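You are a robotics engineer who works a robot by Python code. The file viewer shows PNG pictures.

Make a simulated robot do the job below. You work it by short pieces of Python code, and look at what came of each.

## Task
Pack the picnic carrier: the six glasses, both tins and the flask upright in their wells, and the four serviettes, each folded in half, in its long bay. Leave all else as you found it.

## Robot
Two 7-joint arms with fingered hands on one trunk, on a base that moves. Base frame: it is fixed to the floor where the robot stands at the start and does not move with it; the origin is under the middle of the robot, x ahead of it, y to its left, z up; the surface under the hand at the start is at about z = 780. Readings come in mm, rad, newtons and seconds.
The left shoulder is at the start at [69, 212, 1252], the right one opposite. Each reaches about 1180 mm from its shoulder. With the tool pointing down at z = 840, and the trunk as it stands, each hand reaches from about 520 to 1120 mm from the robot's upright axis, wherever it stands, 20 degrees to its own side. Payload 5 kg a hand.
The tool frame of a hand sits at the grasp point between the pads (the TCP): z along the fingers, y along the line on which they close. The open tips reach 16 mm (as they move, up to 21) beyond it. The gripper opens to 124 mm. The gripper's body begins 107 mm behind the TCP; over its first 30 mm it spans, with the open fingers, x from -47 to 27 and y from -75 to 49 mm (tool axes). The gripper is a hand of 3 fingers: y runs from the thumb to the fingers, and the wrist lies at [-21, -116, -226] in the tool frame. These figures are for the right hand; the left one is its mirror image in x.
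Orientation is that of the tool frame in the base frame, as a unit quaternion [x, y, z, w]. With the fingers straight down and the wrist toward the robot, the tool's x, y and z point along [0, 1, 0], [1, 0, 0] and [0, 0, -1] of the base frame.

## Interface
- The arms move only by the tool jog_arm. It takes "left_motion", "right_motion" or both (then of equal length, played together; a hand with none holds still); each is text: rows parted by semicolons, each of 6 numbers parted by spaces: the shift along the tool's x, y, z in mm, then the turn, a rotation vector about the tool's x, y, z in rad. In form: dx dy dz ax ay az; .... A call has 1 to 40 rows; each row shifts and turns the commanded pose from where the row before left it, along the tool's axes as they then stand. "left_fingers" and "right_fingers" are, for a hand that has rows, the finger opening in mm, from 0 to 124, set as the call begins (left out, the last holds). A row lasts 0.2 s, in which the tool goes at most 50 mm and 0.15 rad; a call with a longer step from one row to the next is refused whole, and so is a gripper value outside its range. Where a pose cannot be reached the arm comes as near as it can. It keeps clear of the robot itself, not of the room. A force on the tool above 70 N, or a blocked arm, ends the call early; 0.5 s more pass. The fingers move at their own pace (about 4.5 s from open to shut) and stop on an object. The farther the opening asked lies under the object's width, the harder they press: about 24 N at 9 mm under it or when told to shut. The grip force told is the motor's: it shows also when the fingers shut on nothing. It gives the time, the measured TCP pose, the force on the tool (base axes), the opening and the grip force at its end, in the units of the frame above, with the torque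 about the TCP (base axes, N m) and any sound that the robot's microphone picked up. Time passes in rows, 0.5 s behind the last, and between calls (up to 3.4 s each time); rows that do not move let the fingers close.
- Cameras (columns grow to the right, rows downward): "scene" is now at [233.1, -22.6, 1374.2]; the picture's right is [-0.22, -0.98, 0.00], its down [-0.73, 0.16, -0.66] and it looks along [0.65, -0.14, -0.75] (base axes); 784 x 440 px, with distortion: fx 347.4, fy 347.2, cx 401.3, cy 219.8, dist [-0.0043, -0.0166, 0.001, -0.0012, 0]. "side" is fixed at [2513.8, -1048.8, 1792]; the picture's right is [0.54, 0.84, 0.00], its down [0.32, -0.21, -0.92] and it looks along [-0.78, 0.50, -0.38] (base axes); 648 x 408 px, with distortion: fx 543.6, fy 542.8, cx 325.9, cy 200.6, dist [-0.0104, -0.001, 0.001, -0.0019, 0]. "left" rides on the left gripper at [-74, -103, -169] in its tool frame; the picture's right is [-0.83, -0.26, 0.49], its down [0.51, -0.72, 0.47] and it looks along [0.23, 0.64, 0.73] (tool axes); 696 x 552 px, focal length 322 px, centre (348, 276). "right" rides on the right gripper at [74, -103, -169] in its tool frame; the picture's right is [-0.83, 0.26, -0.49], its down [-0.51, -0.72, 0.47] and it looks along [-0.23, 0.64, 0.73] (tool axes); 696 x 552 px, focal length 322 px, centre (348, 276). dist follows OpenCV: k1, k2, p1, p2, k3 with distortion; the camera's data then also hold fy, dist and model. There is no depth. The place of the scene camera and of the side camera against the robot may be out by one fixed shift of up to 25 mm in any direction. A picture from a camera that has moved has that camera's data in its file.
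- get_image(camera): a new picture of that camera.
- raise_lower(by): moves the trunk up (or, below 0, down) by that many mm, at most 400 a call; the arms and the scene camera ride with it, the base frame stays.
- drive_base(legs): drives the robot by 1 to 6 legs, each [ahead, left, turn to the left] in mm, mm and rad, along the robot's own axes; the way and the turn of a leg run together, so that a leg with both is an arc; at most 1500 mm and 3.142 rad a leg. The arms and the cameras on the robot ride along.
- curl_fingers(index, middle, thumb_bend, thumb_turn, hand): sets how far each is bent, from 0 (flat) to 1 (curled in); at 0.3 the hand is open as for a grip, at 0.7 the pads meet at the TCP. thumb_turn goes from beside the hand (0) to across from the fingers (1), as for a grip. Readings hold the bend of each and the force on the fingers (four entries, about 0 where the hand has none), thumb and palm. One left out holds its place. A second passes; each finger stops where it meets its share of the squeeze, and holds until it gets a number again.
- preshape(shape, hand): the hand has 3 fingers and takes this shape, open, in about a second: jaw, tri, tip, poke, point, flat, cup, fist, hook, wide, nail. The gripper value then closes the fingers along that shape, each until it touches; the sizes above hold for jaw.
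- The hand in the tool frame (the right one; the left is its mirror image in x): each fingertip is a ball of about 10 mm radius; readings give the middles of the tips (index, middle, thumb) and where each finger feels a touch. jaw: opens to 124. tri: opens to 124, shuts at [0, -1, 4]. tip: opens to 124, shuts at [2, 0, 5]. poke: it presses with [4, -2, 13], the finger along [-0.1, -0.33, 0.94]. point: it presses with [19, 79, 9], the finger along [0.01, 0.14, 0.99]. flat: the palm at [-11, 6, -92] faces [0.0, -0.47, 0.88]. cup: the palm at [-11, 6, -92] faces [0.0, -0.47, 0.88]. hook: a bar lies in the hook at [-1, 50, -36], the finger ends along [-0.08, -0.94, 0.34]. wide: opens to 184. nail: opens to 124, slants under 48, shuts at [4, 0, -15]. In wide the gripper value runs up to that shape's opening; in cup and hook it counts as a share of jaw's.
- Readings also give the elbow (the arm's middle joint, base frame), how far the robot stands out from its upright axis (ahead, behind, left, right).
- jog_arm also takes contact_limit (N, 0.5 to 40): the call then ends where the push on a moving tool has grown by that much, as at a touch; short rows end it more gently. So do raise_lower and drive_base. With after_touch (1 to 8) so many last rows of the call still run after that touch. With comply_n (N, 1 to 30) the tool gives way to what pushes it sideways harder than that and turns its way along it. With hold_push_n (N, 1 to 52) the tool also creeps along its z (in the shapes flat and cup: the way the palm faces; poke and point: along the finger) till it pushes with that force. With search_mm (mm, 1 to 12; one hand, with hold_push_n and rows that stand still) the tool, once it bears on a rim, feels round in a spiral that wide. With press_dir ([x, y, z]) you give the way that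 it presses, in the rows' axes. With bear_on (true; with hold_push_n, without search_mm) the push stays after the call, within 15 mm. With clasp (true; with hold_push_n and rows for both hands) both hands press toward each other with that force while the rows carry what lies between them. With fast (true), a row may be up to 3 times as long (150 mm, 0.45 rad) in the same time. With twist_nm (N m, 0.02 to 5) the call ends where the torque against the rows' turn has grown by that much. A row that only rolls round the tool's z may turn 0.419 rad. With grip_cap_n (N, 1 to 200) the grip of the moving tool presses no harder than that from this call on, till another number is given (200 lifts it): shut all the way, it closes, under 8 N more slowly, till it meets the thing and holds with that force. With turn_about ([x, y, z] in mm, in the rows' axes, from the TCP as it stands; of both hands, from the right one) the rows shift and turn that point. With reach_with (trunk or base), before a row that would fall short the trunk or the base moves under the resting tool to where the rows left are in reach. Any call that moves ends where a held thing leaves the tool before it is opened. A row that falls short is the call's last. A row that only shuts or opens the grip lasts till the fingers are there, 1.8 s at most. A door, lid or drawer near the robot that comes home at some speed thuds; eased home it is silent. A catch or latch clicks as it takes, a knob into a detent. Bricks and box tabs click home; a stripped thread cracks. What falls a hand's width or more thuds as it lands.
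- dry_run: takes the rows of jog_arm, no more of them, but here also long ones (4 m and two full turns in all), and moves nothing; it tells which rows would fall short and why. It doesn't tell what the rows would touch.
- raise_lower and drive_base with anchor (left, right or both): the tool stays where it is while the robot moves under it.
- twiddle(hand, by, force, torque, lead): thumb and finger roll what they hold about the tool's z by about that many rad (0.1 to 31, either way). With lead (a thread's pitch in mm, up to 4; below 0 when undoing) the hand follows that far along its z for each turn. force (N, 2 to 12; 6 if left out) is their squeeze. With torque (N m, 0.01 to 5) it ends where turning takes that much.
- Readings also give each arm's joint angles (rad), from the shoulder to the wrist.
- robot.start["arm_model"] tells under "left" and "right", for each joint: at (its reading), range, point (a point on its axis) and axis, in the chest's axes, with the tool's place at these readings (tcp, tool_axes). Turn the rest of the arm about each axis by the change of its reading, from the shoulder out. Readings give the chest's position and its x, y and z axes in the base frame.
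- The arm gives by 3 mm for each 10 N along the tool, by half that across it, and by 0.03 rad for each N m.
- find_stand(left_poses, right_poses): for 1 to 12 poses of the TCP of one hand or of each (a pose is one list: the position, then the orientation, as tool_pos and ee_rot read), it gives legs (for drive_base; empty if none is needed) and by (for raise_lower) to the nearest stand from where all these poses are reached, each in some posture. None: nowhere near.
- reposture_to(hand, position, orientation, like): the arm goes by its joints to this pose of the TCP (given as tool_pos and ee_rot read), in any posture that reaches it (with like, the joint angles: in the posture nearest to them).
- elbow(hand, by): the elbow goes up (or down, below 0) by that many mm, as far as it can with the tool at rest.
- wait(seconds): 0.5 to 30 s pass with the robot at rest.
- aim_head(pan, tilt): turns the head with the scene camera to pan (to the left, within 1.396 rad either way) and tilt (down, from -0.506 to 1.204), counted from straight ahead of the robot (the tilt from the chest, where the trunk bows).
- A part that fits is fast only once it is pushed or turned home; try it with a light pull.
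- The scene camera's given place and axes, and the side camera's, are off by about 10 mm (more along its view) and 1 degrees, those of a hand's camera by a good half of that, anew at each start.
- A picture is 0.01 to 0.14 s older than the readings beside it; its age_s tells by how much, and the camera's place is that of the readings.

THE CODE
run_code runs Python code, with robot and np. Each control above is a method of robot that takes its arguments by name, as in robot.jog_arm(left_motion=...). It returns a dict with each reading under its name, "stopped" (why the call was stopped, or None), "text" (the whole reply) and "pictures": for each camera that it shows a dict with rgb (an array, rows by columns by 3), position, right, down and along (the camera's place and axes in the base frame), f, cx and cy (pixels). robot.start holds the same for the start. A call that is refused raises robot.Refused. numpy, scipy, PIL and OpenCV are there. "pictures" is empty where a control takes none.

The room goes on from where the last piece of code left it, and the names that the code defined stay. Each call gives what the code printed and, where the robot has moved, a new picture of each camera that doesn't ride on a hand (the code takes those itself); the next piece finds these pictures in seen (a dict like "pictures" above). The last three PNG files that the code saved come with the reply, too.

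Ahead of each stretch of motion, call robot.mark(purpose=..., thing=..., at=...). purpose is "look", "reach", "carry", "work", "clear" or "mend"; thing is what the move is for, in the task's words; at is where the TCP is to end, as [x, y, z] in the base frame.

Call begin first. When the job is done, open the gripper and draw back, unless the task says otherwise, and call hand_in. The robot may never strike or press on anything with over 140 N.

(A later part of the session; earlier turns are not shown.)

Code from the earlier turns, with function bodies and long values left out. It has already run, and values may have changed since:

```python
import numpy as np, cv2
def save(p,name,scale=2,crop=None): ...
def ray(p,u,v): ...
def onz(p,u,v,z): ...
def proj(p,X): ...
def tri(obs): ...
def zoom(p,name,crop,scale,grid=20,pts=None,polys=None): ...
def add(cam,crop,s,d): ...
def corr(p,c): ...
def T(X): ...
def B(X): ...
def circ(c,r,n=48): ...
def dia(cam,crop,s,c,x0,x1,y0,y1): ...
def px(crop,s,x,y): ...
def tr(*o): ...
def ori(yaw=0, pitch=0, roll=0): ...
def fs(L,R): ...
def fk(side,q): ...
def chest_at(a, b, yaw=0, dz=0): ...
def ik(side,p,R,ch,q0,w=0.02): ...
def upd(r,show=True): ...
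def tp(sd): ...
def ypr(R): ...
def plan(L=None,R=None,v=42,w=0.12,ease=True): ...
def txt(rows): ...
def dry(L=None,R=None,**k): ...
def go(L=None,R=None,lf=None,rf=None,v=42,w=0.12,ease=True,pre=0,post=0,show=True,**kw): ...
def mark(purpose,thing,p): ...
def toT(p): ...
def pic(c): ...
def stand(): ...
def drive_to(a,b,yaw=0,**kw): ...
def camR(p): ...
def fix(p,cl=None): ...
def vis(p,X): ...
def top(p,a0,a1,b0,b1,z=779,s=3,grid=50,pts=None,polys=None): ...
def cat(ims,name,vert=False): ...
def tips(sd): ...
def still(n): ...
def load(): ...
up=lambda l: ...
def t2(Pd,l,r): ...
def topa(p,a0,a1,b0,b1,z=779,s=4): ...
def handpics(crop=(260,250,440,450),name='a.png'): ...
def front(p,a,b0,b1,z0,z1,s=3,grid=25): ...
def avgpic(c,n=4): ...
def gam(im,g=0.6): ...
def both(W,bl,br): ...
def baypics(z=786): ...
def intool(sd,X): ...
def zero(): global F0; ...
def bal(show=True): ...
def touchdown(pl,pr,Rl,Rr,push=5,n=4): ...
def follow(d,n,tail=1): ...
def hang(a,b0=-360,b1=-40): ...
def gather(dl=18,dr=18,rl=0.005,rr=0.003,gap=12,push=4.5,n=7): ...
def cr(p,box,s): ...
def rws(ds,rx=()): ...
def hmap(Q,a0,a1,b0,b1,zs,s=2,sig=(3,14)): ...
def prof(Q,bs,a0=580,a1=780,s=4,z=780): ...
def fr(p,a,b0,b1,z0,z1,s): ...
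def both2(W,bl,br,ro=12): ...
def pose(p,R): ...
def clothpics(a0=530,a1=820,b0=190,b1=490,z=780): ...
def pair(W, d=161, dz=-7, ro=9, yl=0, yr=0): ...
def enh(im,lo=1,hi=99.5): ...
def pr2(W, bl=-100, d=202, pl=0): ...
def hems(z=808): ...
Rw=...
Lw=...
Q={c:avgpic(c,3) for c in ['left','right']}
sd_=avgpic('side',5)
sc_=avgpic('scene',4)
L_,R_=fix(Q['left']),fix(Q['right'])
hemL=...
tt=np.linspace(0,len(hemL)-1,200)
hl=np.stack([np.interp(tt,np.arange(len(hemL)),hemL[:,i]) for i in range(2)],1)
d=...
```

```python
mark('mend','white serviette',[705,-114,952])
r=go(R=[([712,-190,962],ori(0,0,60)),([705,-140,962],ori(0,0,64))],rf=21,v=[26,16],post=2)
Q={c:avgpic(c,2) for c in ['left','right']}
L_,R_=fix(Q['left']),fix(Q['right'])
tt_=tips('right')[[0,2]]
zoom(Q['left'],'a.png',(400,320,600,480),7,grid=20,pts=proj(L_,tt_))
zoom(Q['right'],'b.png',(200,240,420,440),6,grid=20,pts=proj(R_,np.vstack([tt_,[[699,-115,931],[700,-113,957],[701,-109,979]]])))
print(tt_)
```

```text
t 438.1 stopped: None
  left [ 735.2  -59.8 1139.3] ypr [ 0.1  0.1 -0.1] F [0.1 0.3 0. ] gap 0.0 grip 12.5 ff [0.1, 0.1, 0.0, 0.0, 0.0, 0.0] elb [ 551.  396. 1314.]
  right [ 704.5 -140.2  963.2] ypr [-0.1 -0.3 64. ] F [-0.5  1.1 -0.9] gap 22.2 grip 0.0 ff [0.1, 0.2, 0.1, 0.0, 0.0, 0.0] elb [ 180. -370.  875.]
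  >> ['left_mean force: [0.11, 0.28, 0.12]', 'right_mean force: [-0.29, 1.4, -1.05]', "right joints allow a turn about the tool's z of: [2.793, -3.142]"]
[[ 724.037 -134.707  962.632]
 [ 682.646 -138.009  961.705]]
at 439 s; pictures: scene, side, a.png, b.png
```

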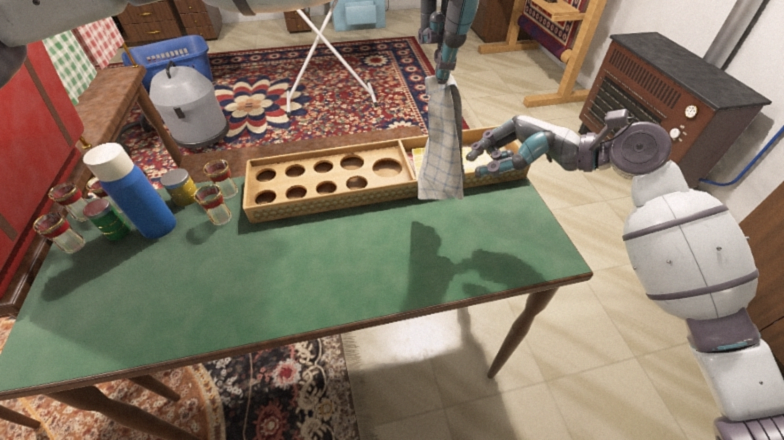

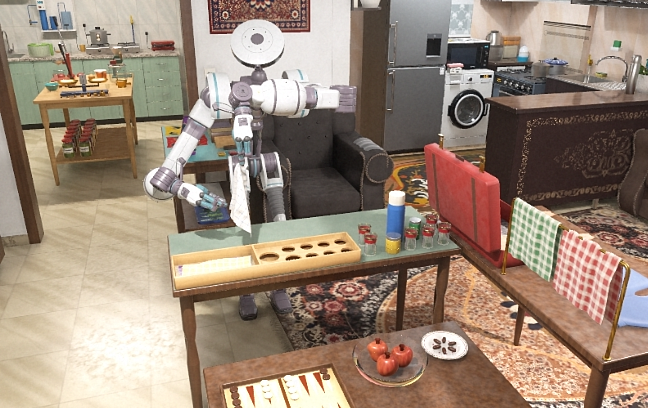

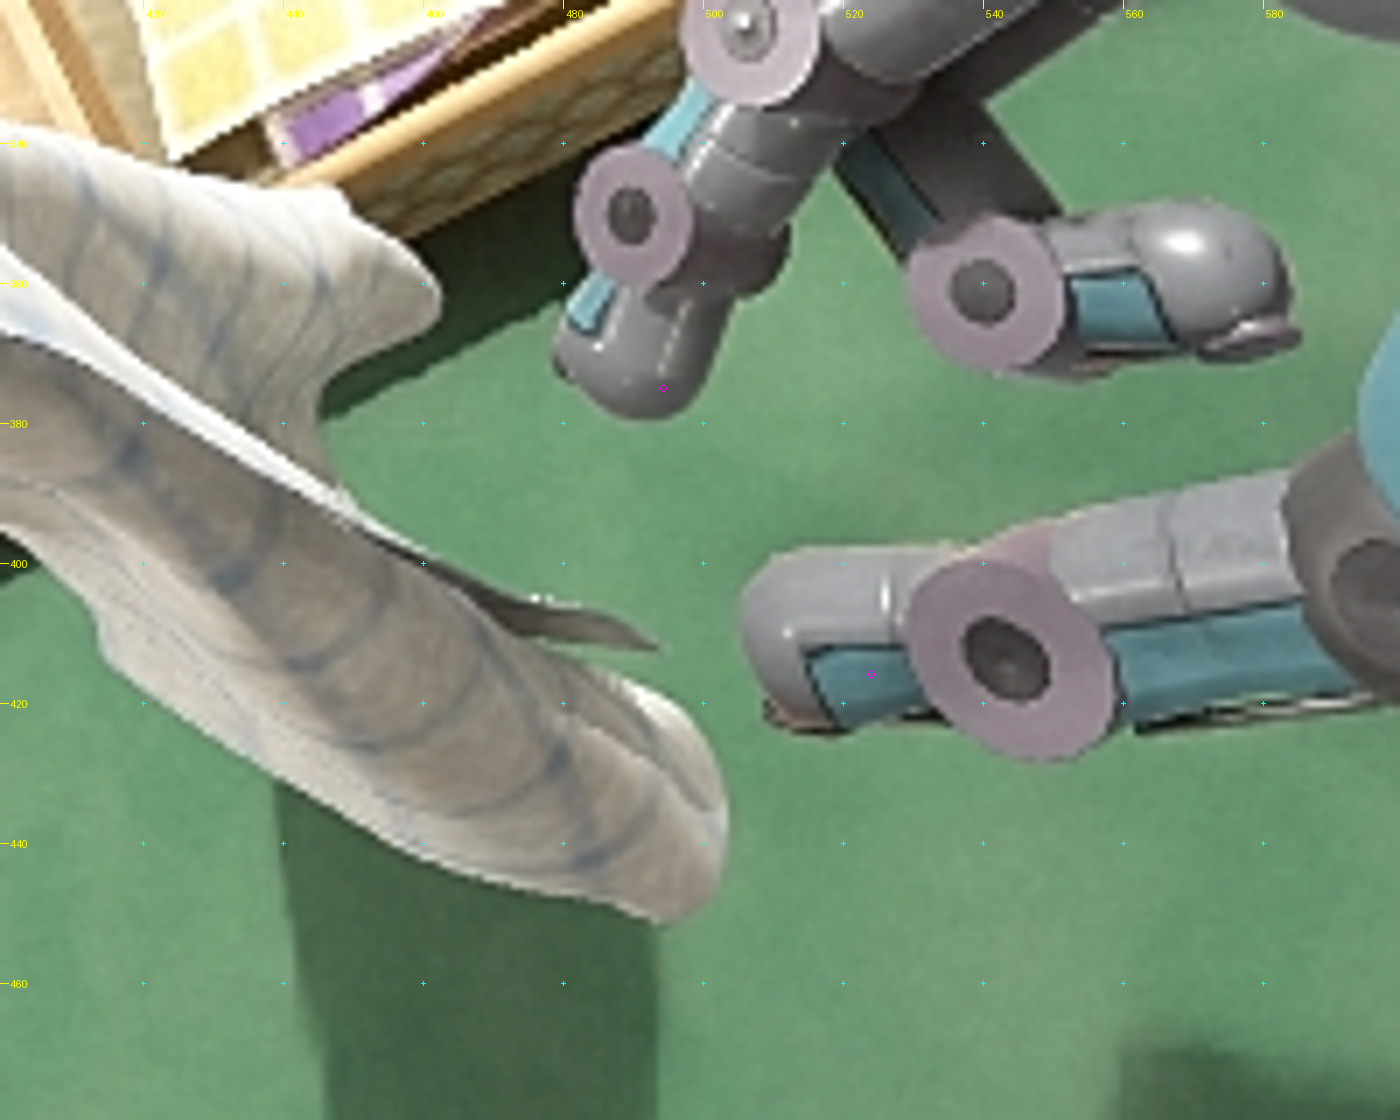

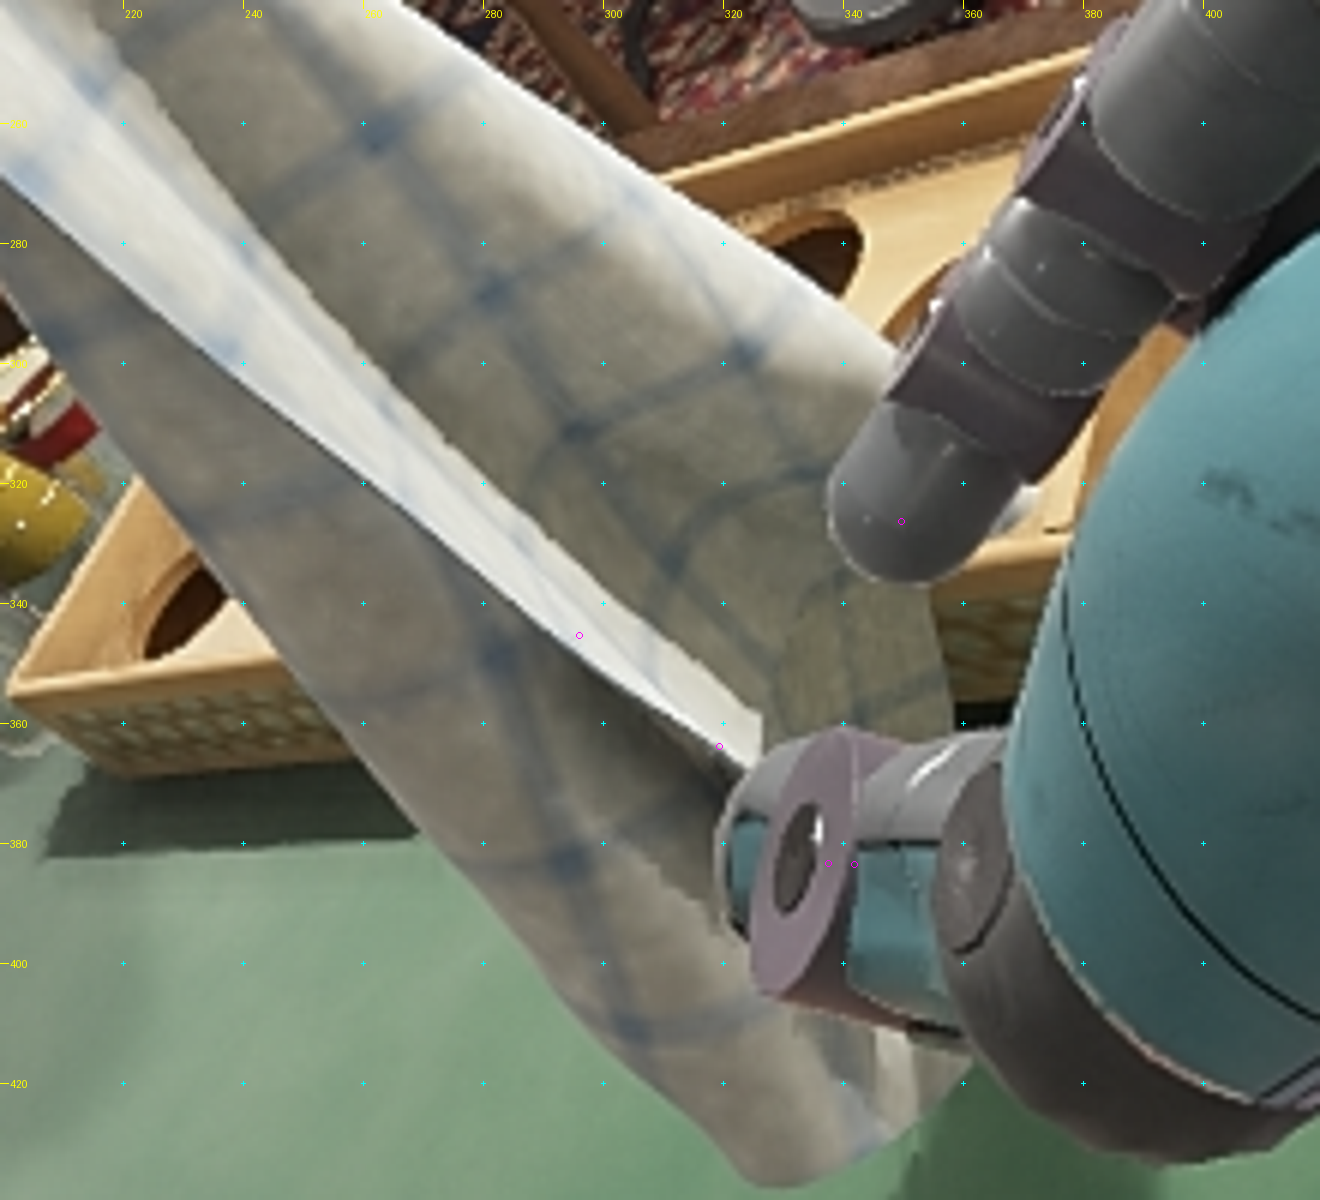

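```python
Xi,e=tri([(L_,491,369),(R_,349.5,324.5)]); print(Xi,e,Xi-tt_[0])
L2=dict(L_); off=np.zeros(3)
for t,uv in [(tt_[0],(491,369)),(tt_[1],(516.5,409))]:
    o,d=ray(L_,*uv); d=d/np.linalg.norm(d); q=o+d*((t-o)@d); off+=(t-q)/2
print('off',off); L2['position']=L_['position']+off
hemL=np.array([(440,389),(455,397),(470,403),(480,406),(487,408),(494,412.5)])
tt=np.linspace(0,len(hemL)-1,200); hl=np.stack([np.interp(tt,np.arange(len(hemL)),hemL[:,i]) for i in range(2)],1)
for uv in [(266,324),(297,350),(312,361),(323,368)]:
    res=[tri([(L2,*h),(R_,*uv)]) for h in hl]; e=[np.abs(np.array(x[1])).sum() for x in res]; i=int(np.argmin(e)); print(uv,res[i][0].round(),hl[i].round(),round(e[i],1))
o,d=ray(L2,494,412.5); print([(o+d*(z-o[2])/d[2]).round() for z in (925,930,935,940)])
```

```text
[ 728.629 -133.879  961.952] [array([0.1, 2.3]), array([ 1.5, -2.7])] [ 4.592  0.828 -0.681]
off [-6.428 -1.118 -1.512]
(266, 324) [706. -95. 998.] [453. 396.] 0.0
(297, 350) [ 704. -101.  971.] [468. 402.] 0.0
(312, 361) [ 703. -104.  956.] [473. 404.] 0.0
(323, 368) [ 705. -105.  944.] [476. 405.] 0.0
[array([ 695., -116.,  925.]), array([ 694., -116.,  930.]), array([ 693., -116.,  935.]), array([ 692., -116.,  940.])]
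at 439 s; pictures: none, as the robot has not moved
```

```python
r=go(R=[([703,-111,951],ori(0,0,64))],v=9,post=2)
Q={c:avgpic(c,2) for c in ['left','right']}
zoom(Q['left'],'a.png',(400,320,600,480),7,grid=0)
zoom(Q['right'],'b.png',(230,260,420,440),6,grid=0)
print(tips('right')[[0,2]])
```

```text
t 444.1 stopped: None
  left [ 735.1  -59.8 1139.4] ypr [ 0.1  0.1 -0.1] F [-0.1  0.1 -0.2] gap 0.0 grip 11.9 ff [0.0, 0.0, 0.1, 0.0, 0.1, 0.0] elb [ 551.  396. 1314.]
  right [ 702.3 -110.9  950.5] ypr [-0.1 -0.3 64. ] F [-0.8  1.2 -1. ] gap 22.2 grip 0.1 ff [0.0, 0.0, 0.0, 0.1, 0.0, 0.1] elb [ 177. -358.  866.]
  >> ['left_mean force: [0.11, 0.23, -0.1]', 'right_mean force: [-0.3, 1.38, -1.04]', "right joints allow a turn about the tool's z of: [2.793, -3.142]"]
[[ 721.858 -105.448  949.932]
 [ 680.466 -108.75   949.005]]
at 445 s; pictures: scene, side, a.png, b.png
```

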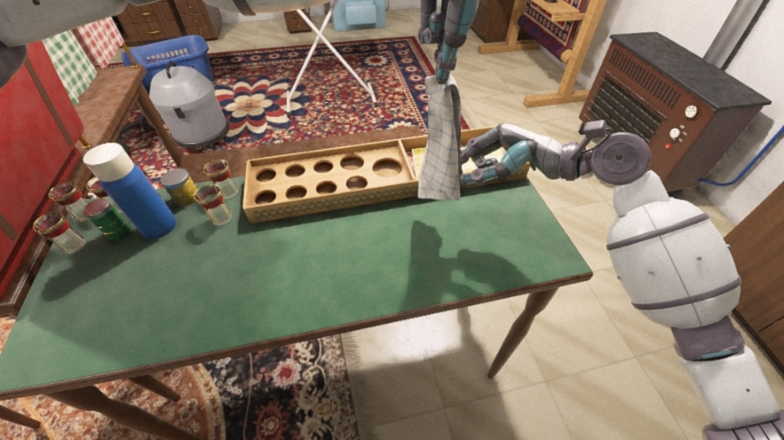

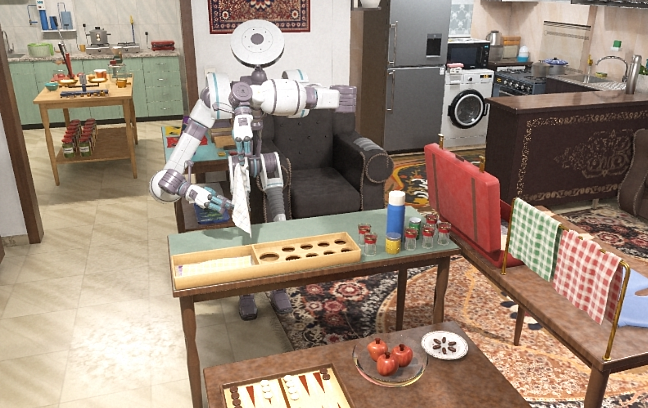

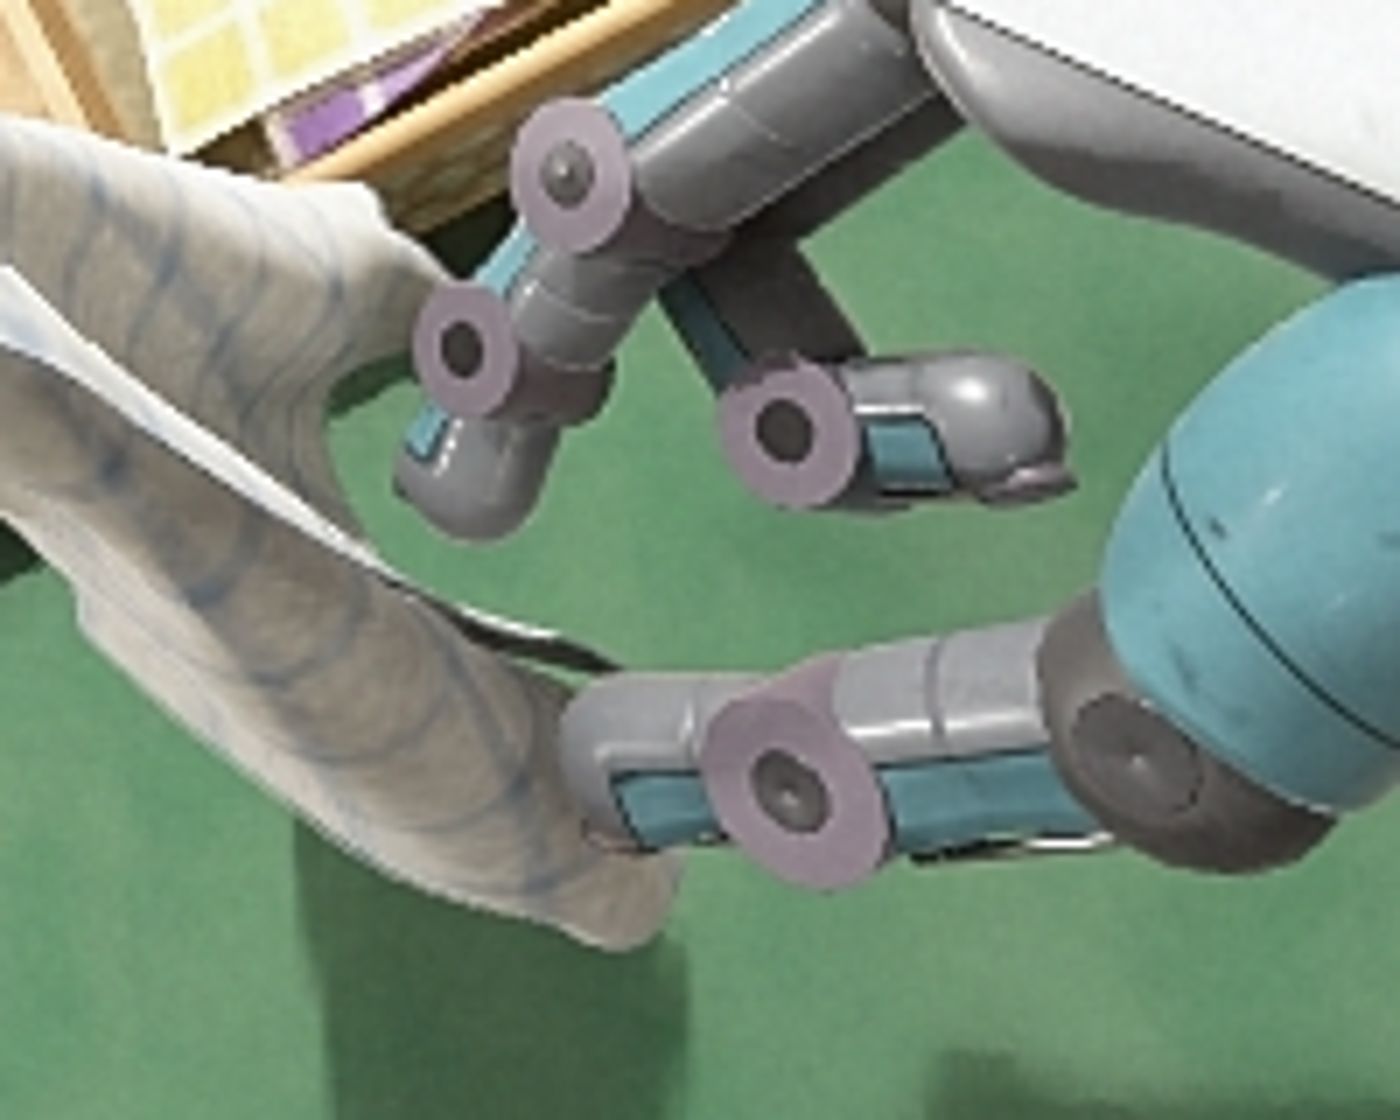

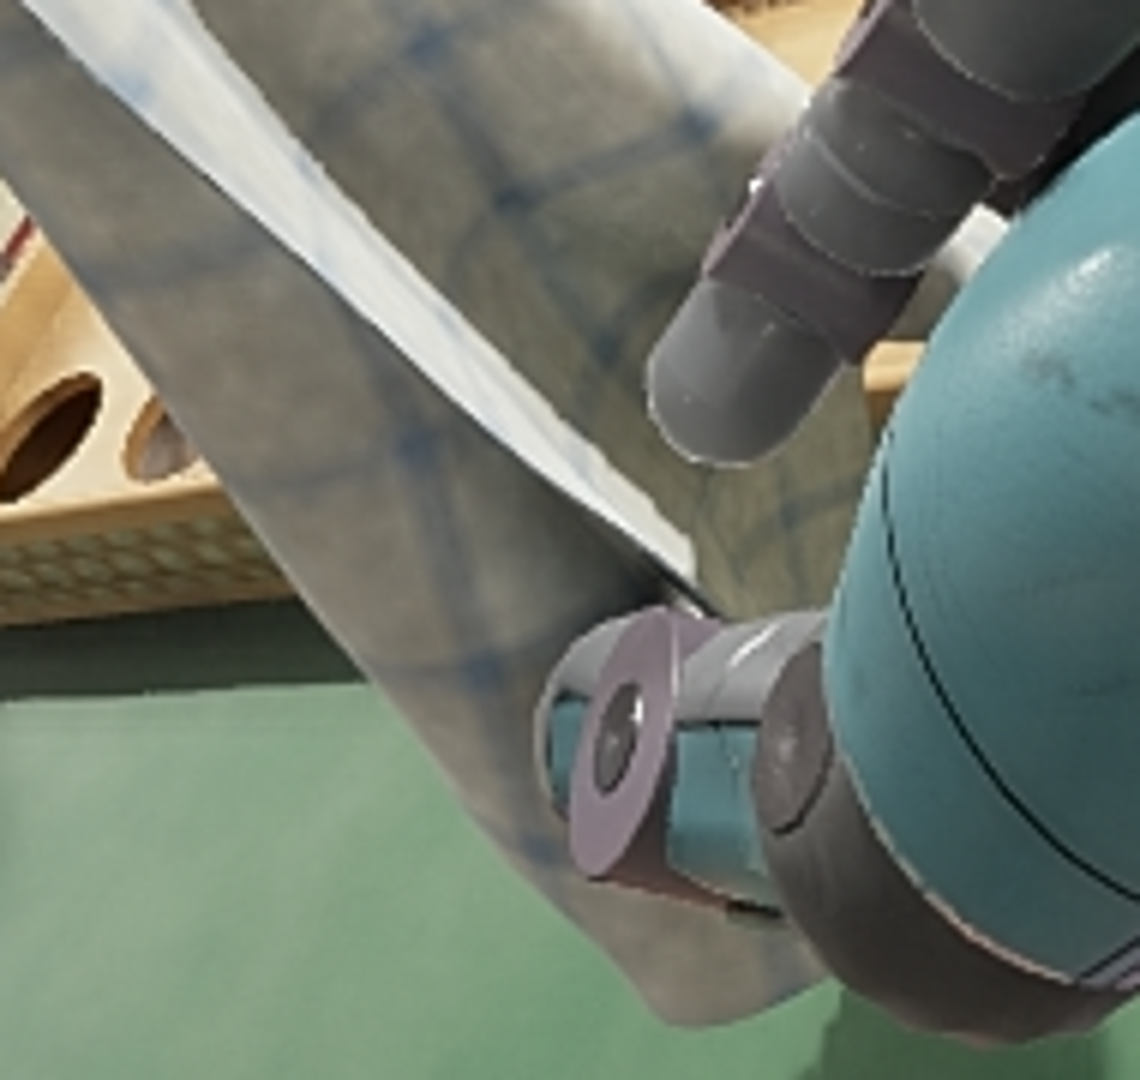

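```python
import inspect
print(tp('left')[0], tp('right')[0])
handpics()
```

```text
[ 735.071  -59.793 1139.4  ] [ 702.277 -110.93   950.5  ]
at 449 s; pictures: a.png, b.png
```

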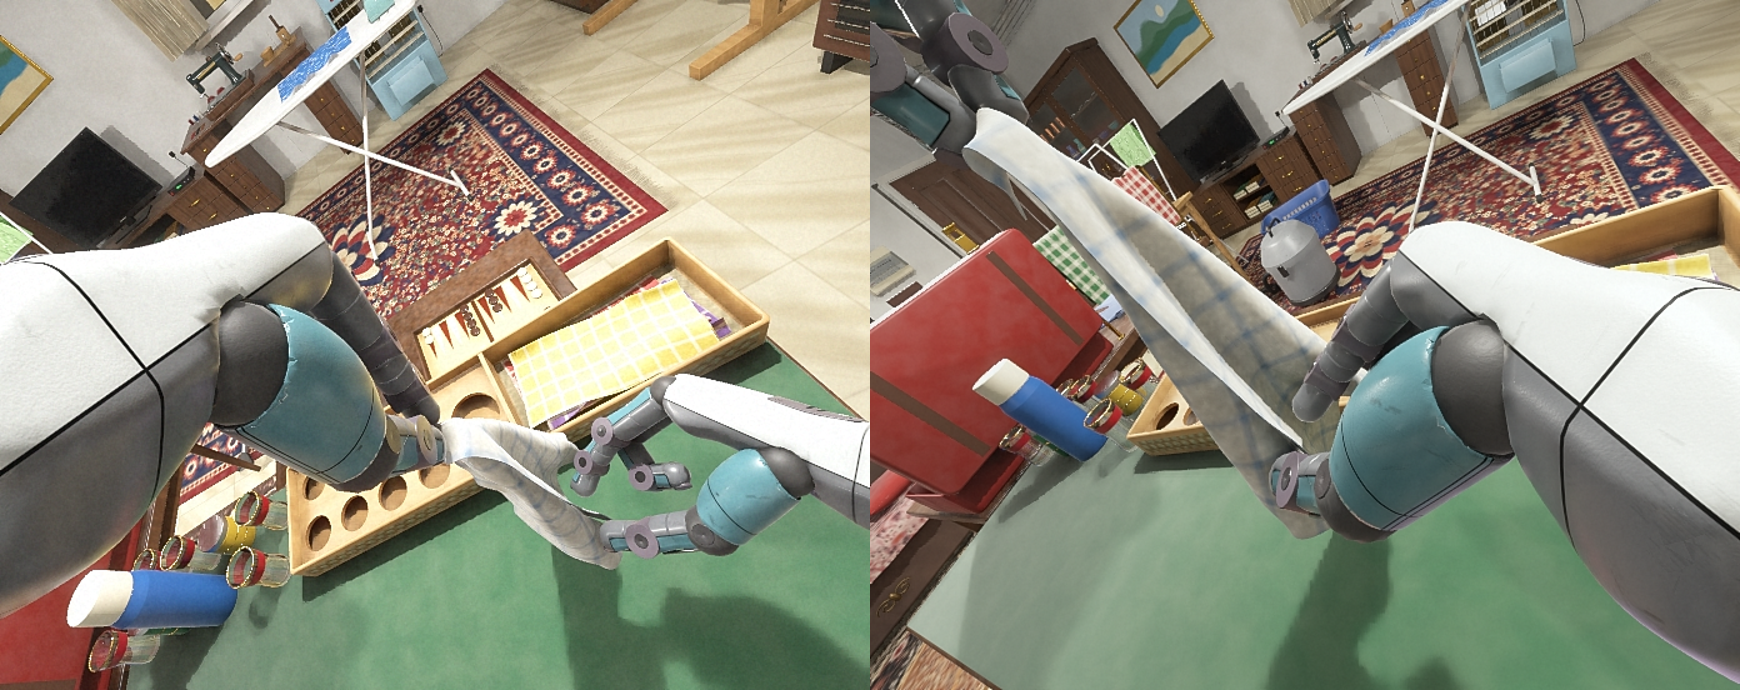

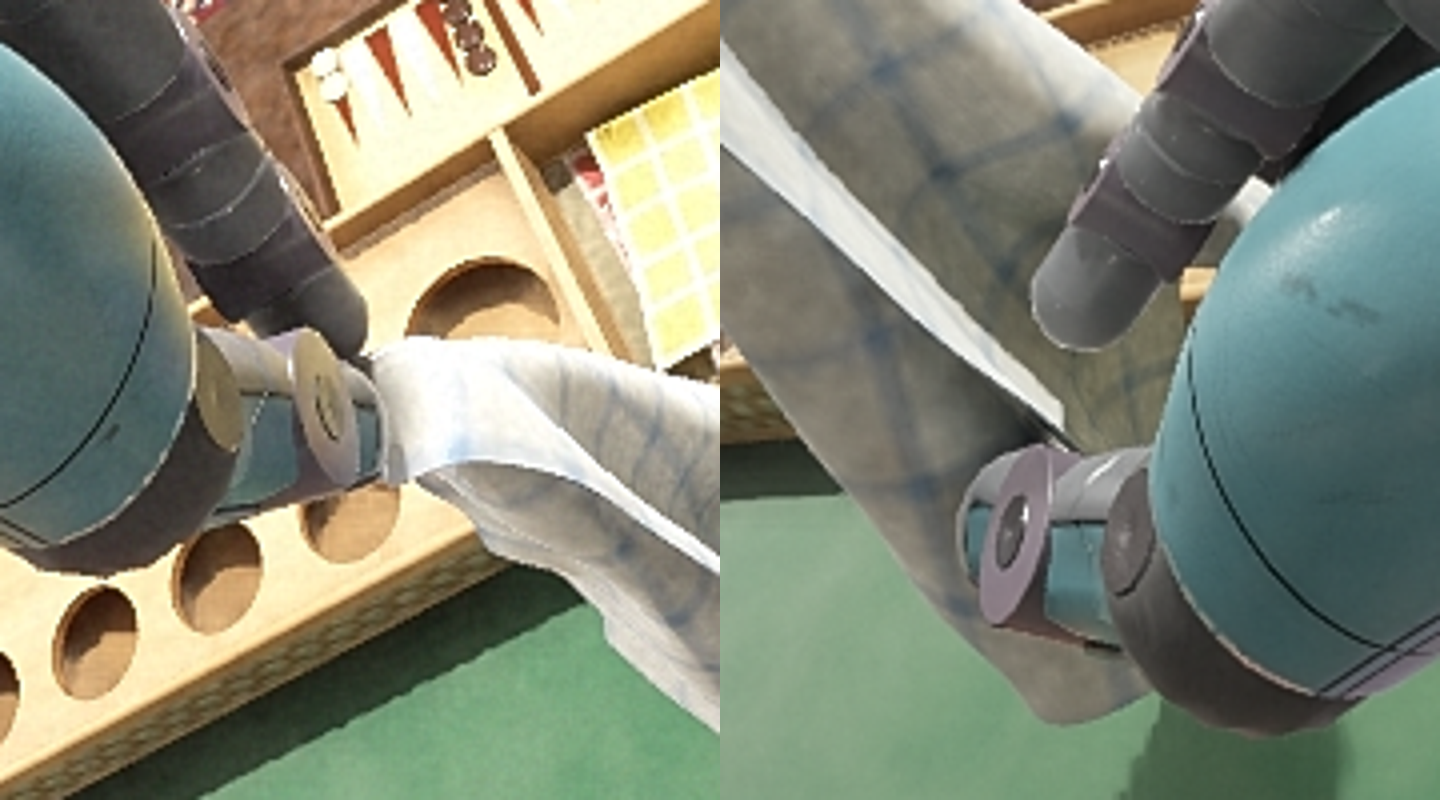

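```python
mark('reach','white serviette',[703,-108,949])
r=upd(robot.jog_arm(right_motion='0 0.5 2.5 0 0 0; 0 1.5 0 0 0 0; 0 1 0 0 0 0; '+still(5),right_fingers=0,grip_cap_n=12))
print(r['stopped'])
Q=handpics()
s6=avgpic('side',3); zoom(s6,'c.png',(130,130,270,270),7,grid=0)
```

```text
t 451.0 stopped: None
  left [ 735.1  -59.7 1139.3] ypr [ 0.1  0.1 -0.1] F [-0.1  0.2 -0.3] gap 0.0 grip 11.9 ff [0.0, 0.1, 0.0, 0.1, 0.1, 0.0] elb [ 551.  396. 1314.]
  right [ 705.7 -108.9  949.5] ypr [-0.1 -0.3 64. ] F [-0.8  1.3 -0.8] gap 0.0 grip 11.6 ff [0.0, 0.0, 0.0, 0.0, 0.1, 0.0] elb [ 180. -356.  865.]
  >> ['left_mean force: [-0.03, 0.17, -0.22]', 'right_mean force: [-0.2, 1.31, -0.89]', "right joints allow a turn about the tool's z of: [2.793, -3.142]"]
None
at 453 s; pictures: scene, side, a.png, b.png, c.png
```

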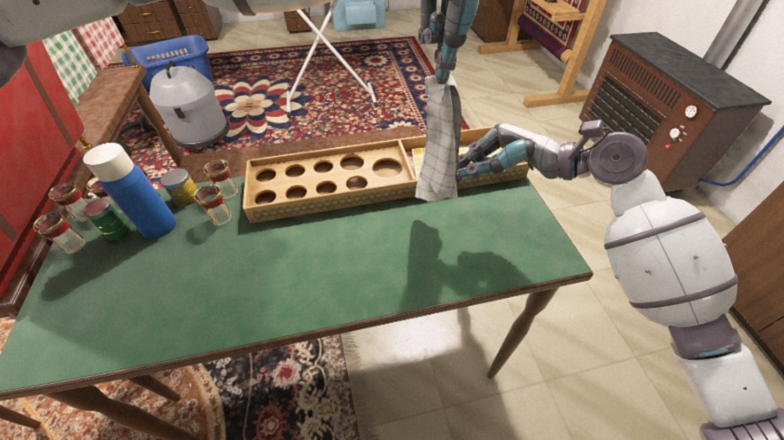

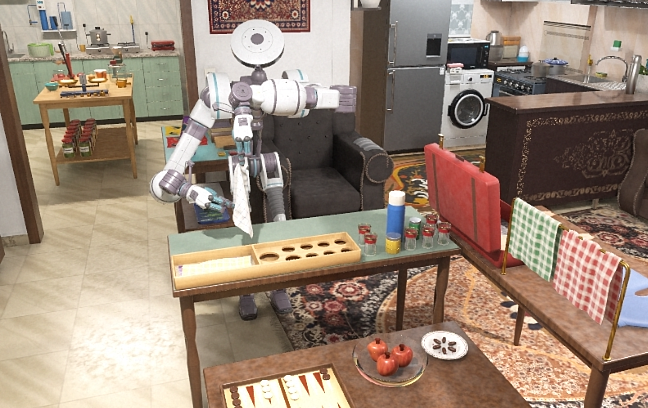

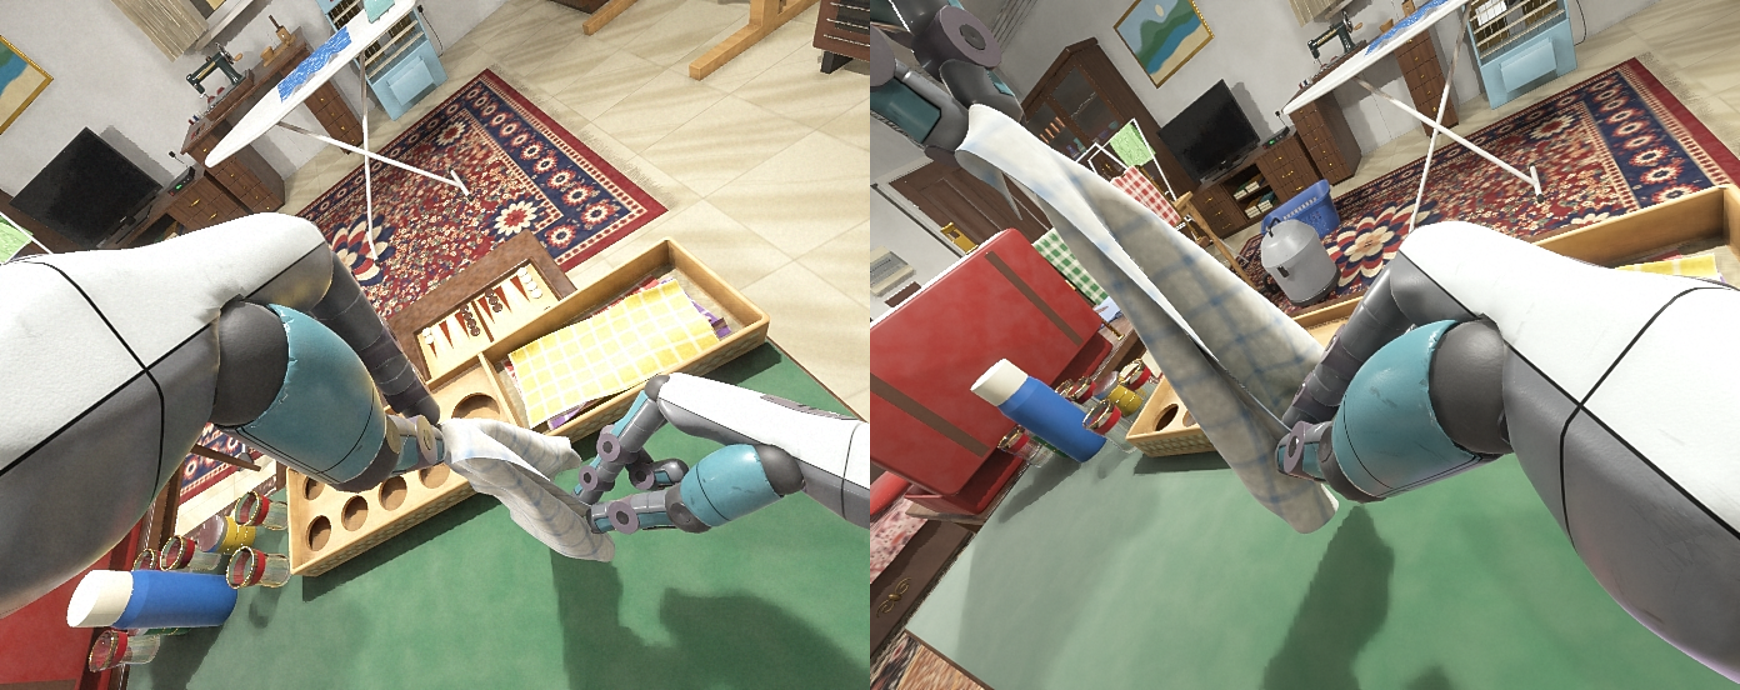

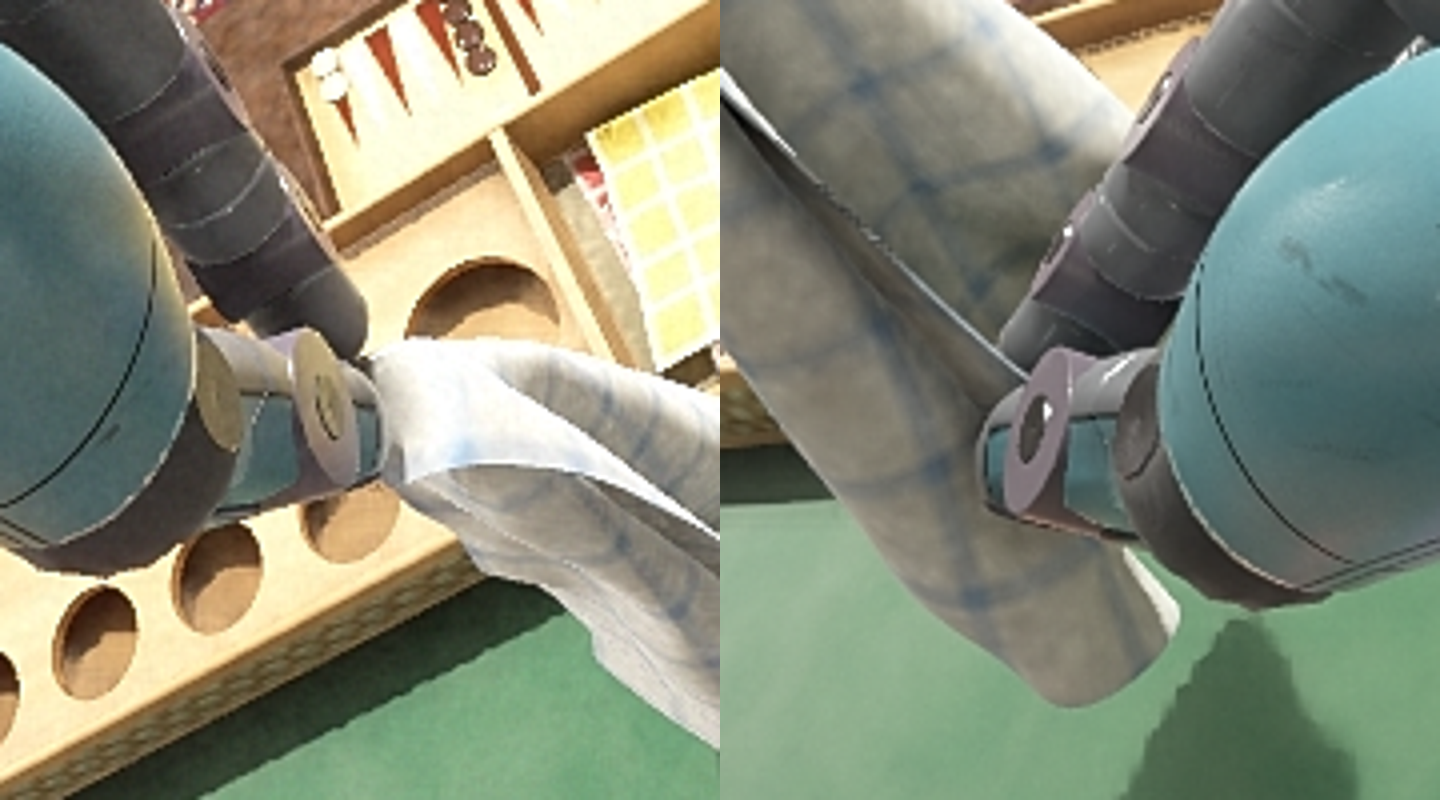

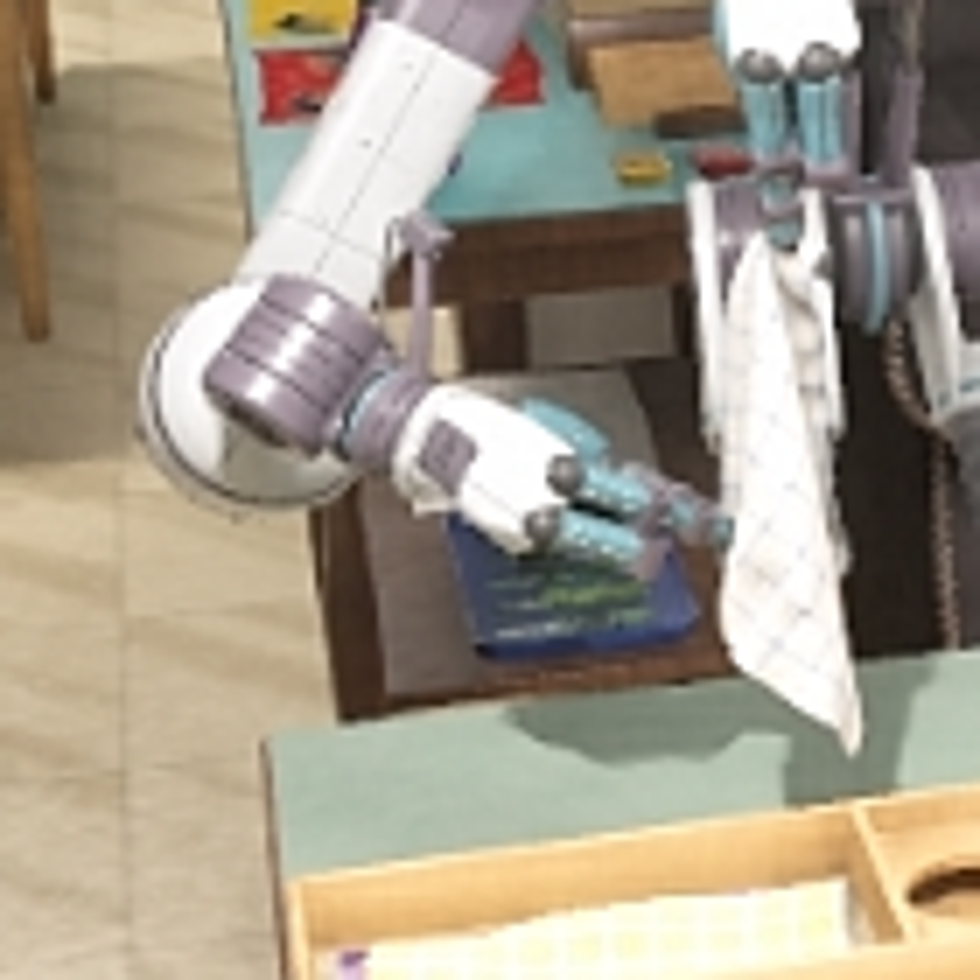

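```python
pl,_=tp('left'); pr,_=tp('right')
Lw=[];Rw=[]
for s in [0.25,0.5,0.75,1.0]:
    l=pl+(np.array([745,-100,1080])-pl)*s
    ang=np.radians(14.5+(90-14.5)*s); rad=192
    rel=np.array([-29*(1-s),-rad*np.sin(ang),-rad*np.cos(ang)])
    Lw.append((l,ori(0,0,0))); Rw.append((l+rel,ori(0,0,64*(1-s))))
print([np.round(x[0]) for x in Rw])
print(dry(L=Lw,R=Rw))
mark('work','white serviette',Rw[-1][0])
r=go(L=Lw,R=Rw,v=25,w=0.1,post=3)
print(r['stopped'])
Q=hang(745)
s6=avgpic('side',3); zoom(s6,'c.png',(130,130,270,270),7,grid=0)
```

```text
[array([ 716., -175.,  964.]), array([ 726., -232.,  992.]), array([ 735., -272., 1033.]), array([ 745., -292., 1080.])]
11 rows: every row is in reach
left fingertips at the last pose, as now bent (base frame): [[697.0, -298.0, 1074.0], [692.0, -280.0, 1151.0], [680.0, -289.0, 1076.0]]
right fingertips at the last pose, as now bent (base frame): [[650.0, -476.0, 1074.0], [636.0, -489.0, 1151.0], [633.0, -475.0, 1075.0]]
{'stopped': None, 'text': 'every row is in reach\nleft fingertips at the last pose, as now bent (base frame): [[697.0, -298.0, 1074.0], [692.0, -280.0, 1151.0], [680.0, -289.0, 1076.0]]\nright fingertips at the last pose, as now bent (base frame): [[650.0, -476.0, 1074.0], [636.0, -489.0, 1151.0], [633.0, -475.0, 1075.0]]', 'every row is in reach': '', 'left fingertips at the last pose, as now bent (base frame)': [[697.0, -298.0, 1074.0], [692.0, -280.0, 1151.0], [680.0, -289.0, 1076.0]], 'right fingertips at the last pose, as now bent (base frame)': [[650.0, -476.0, 1074.0], [636.0, -489.0, 1151.0], [633.0, -475.0, 1075.0]], 'pictures': {}}
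t 460.2 stopped: None
  left [ 744.1 -100.6 1080.5] ypr [ 0.1  0.1 -0.1] F [-0.3  0.1  0.2] gap 0.0 grip 11.8 ff [0.1, 0.0, 0.0, 0.0, 0.0, 0.0] elb [ 558.  358. 1284.]
  right [ 744.4 -291.6 1081.1] ypr [-0.3  0.4  0.1] F [ 0.1 -0.2  0.4] gap 0.0 grip 11.9 ff [0.0, 0.0, 0.0, 0.0, 0.0, 0.0] elb [ 293. -480. 1068.]
  >> ['left_mean force: [-0.03, 0.21, 0.02]', 'right_mean force: [0.15, -0.5, 0.63]', "left joints allow a turn about the tool's z of: [3.142, -2.094]", "right joints allow a turn about the tool's z of: [0.873, -3.316]"]
None
at 463 s; pictures: scene, side, b.png, a.png, c.png
```

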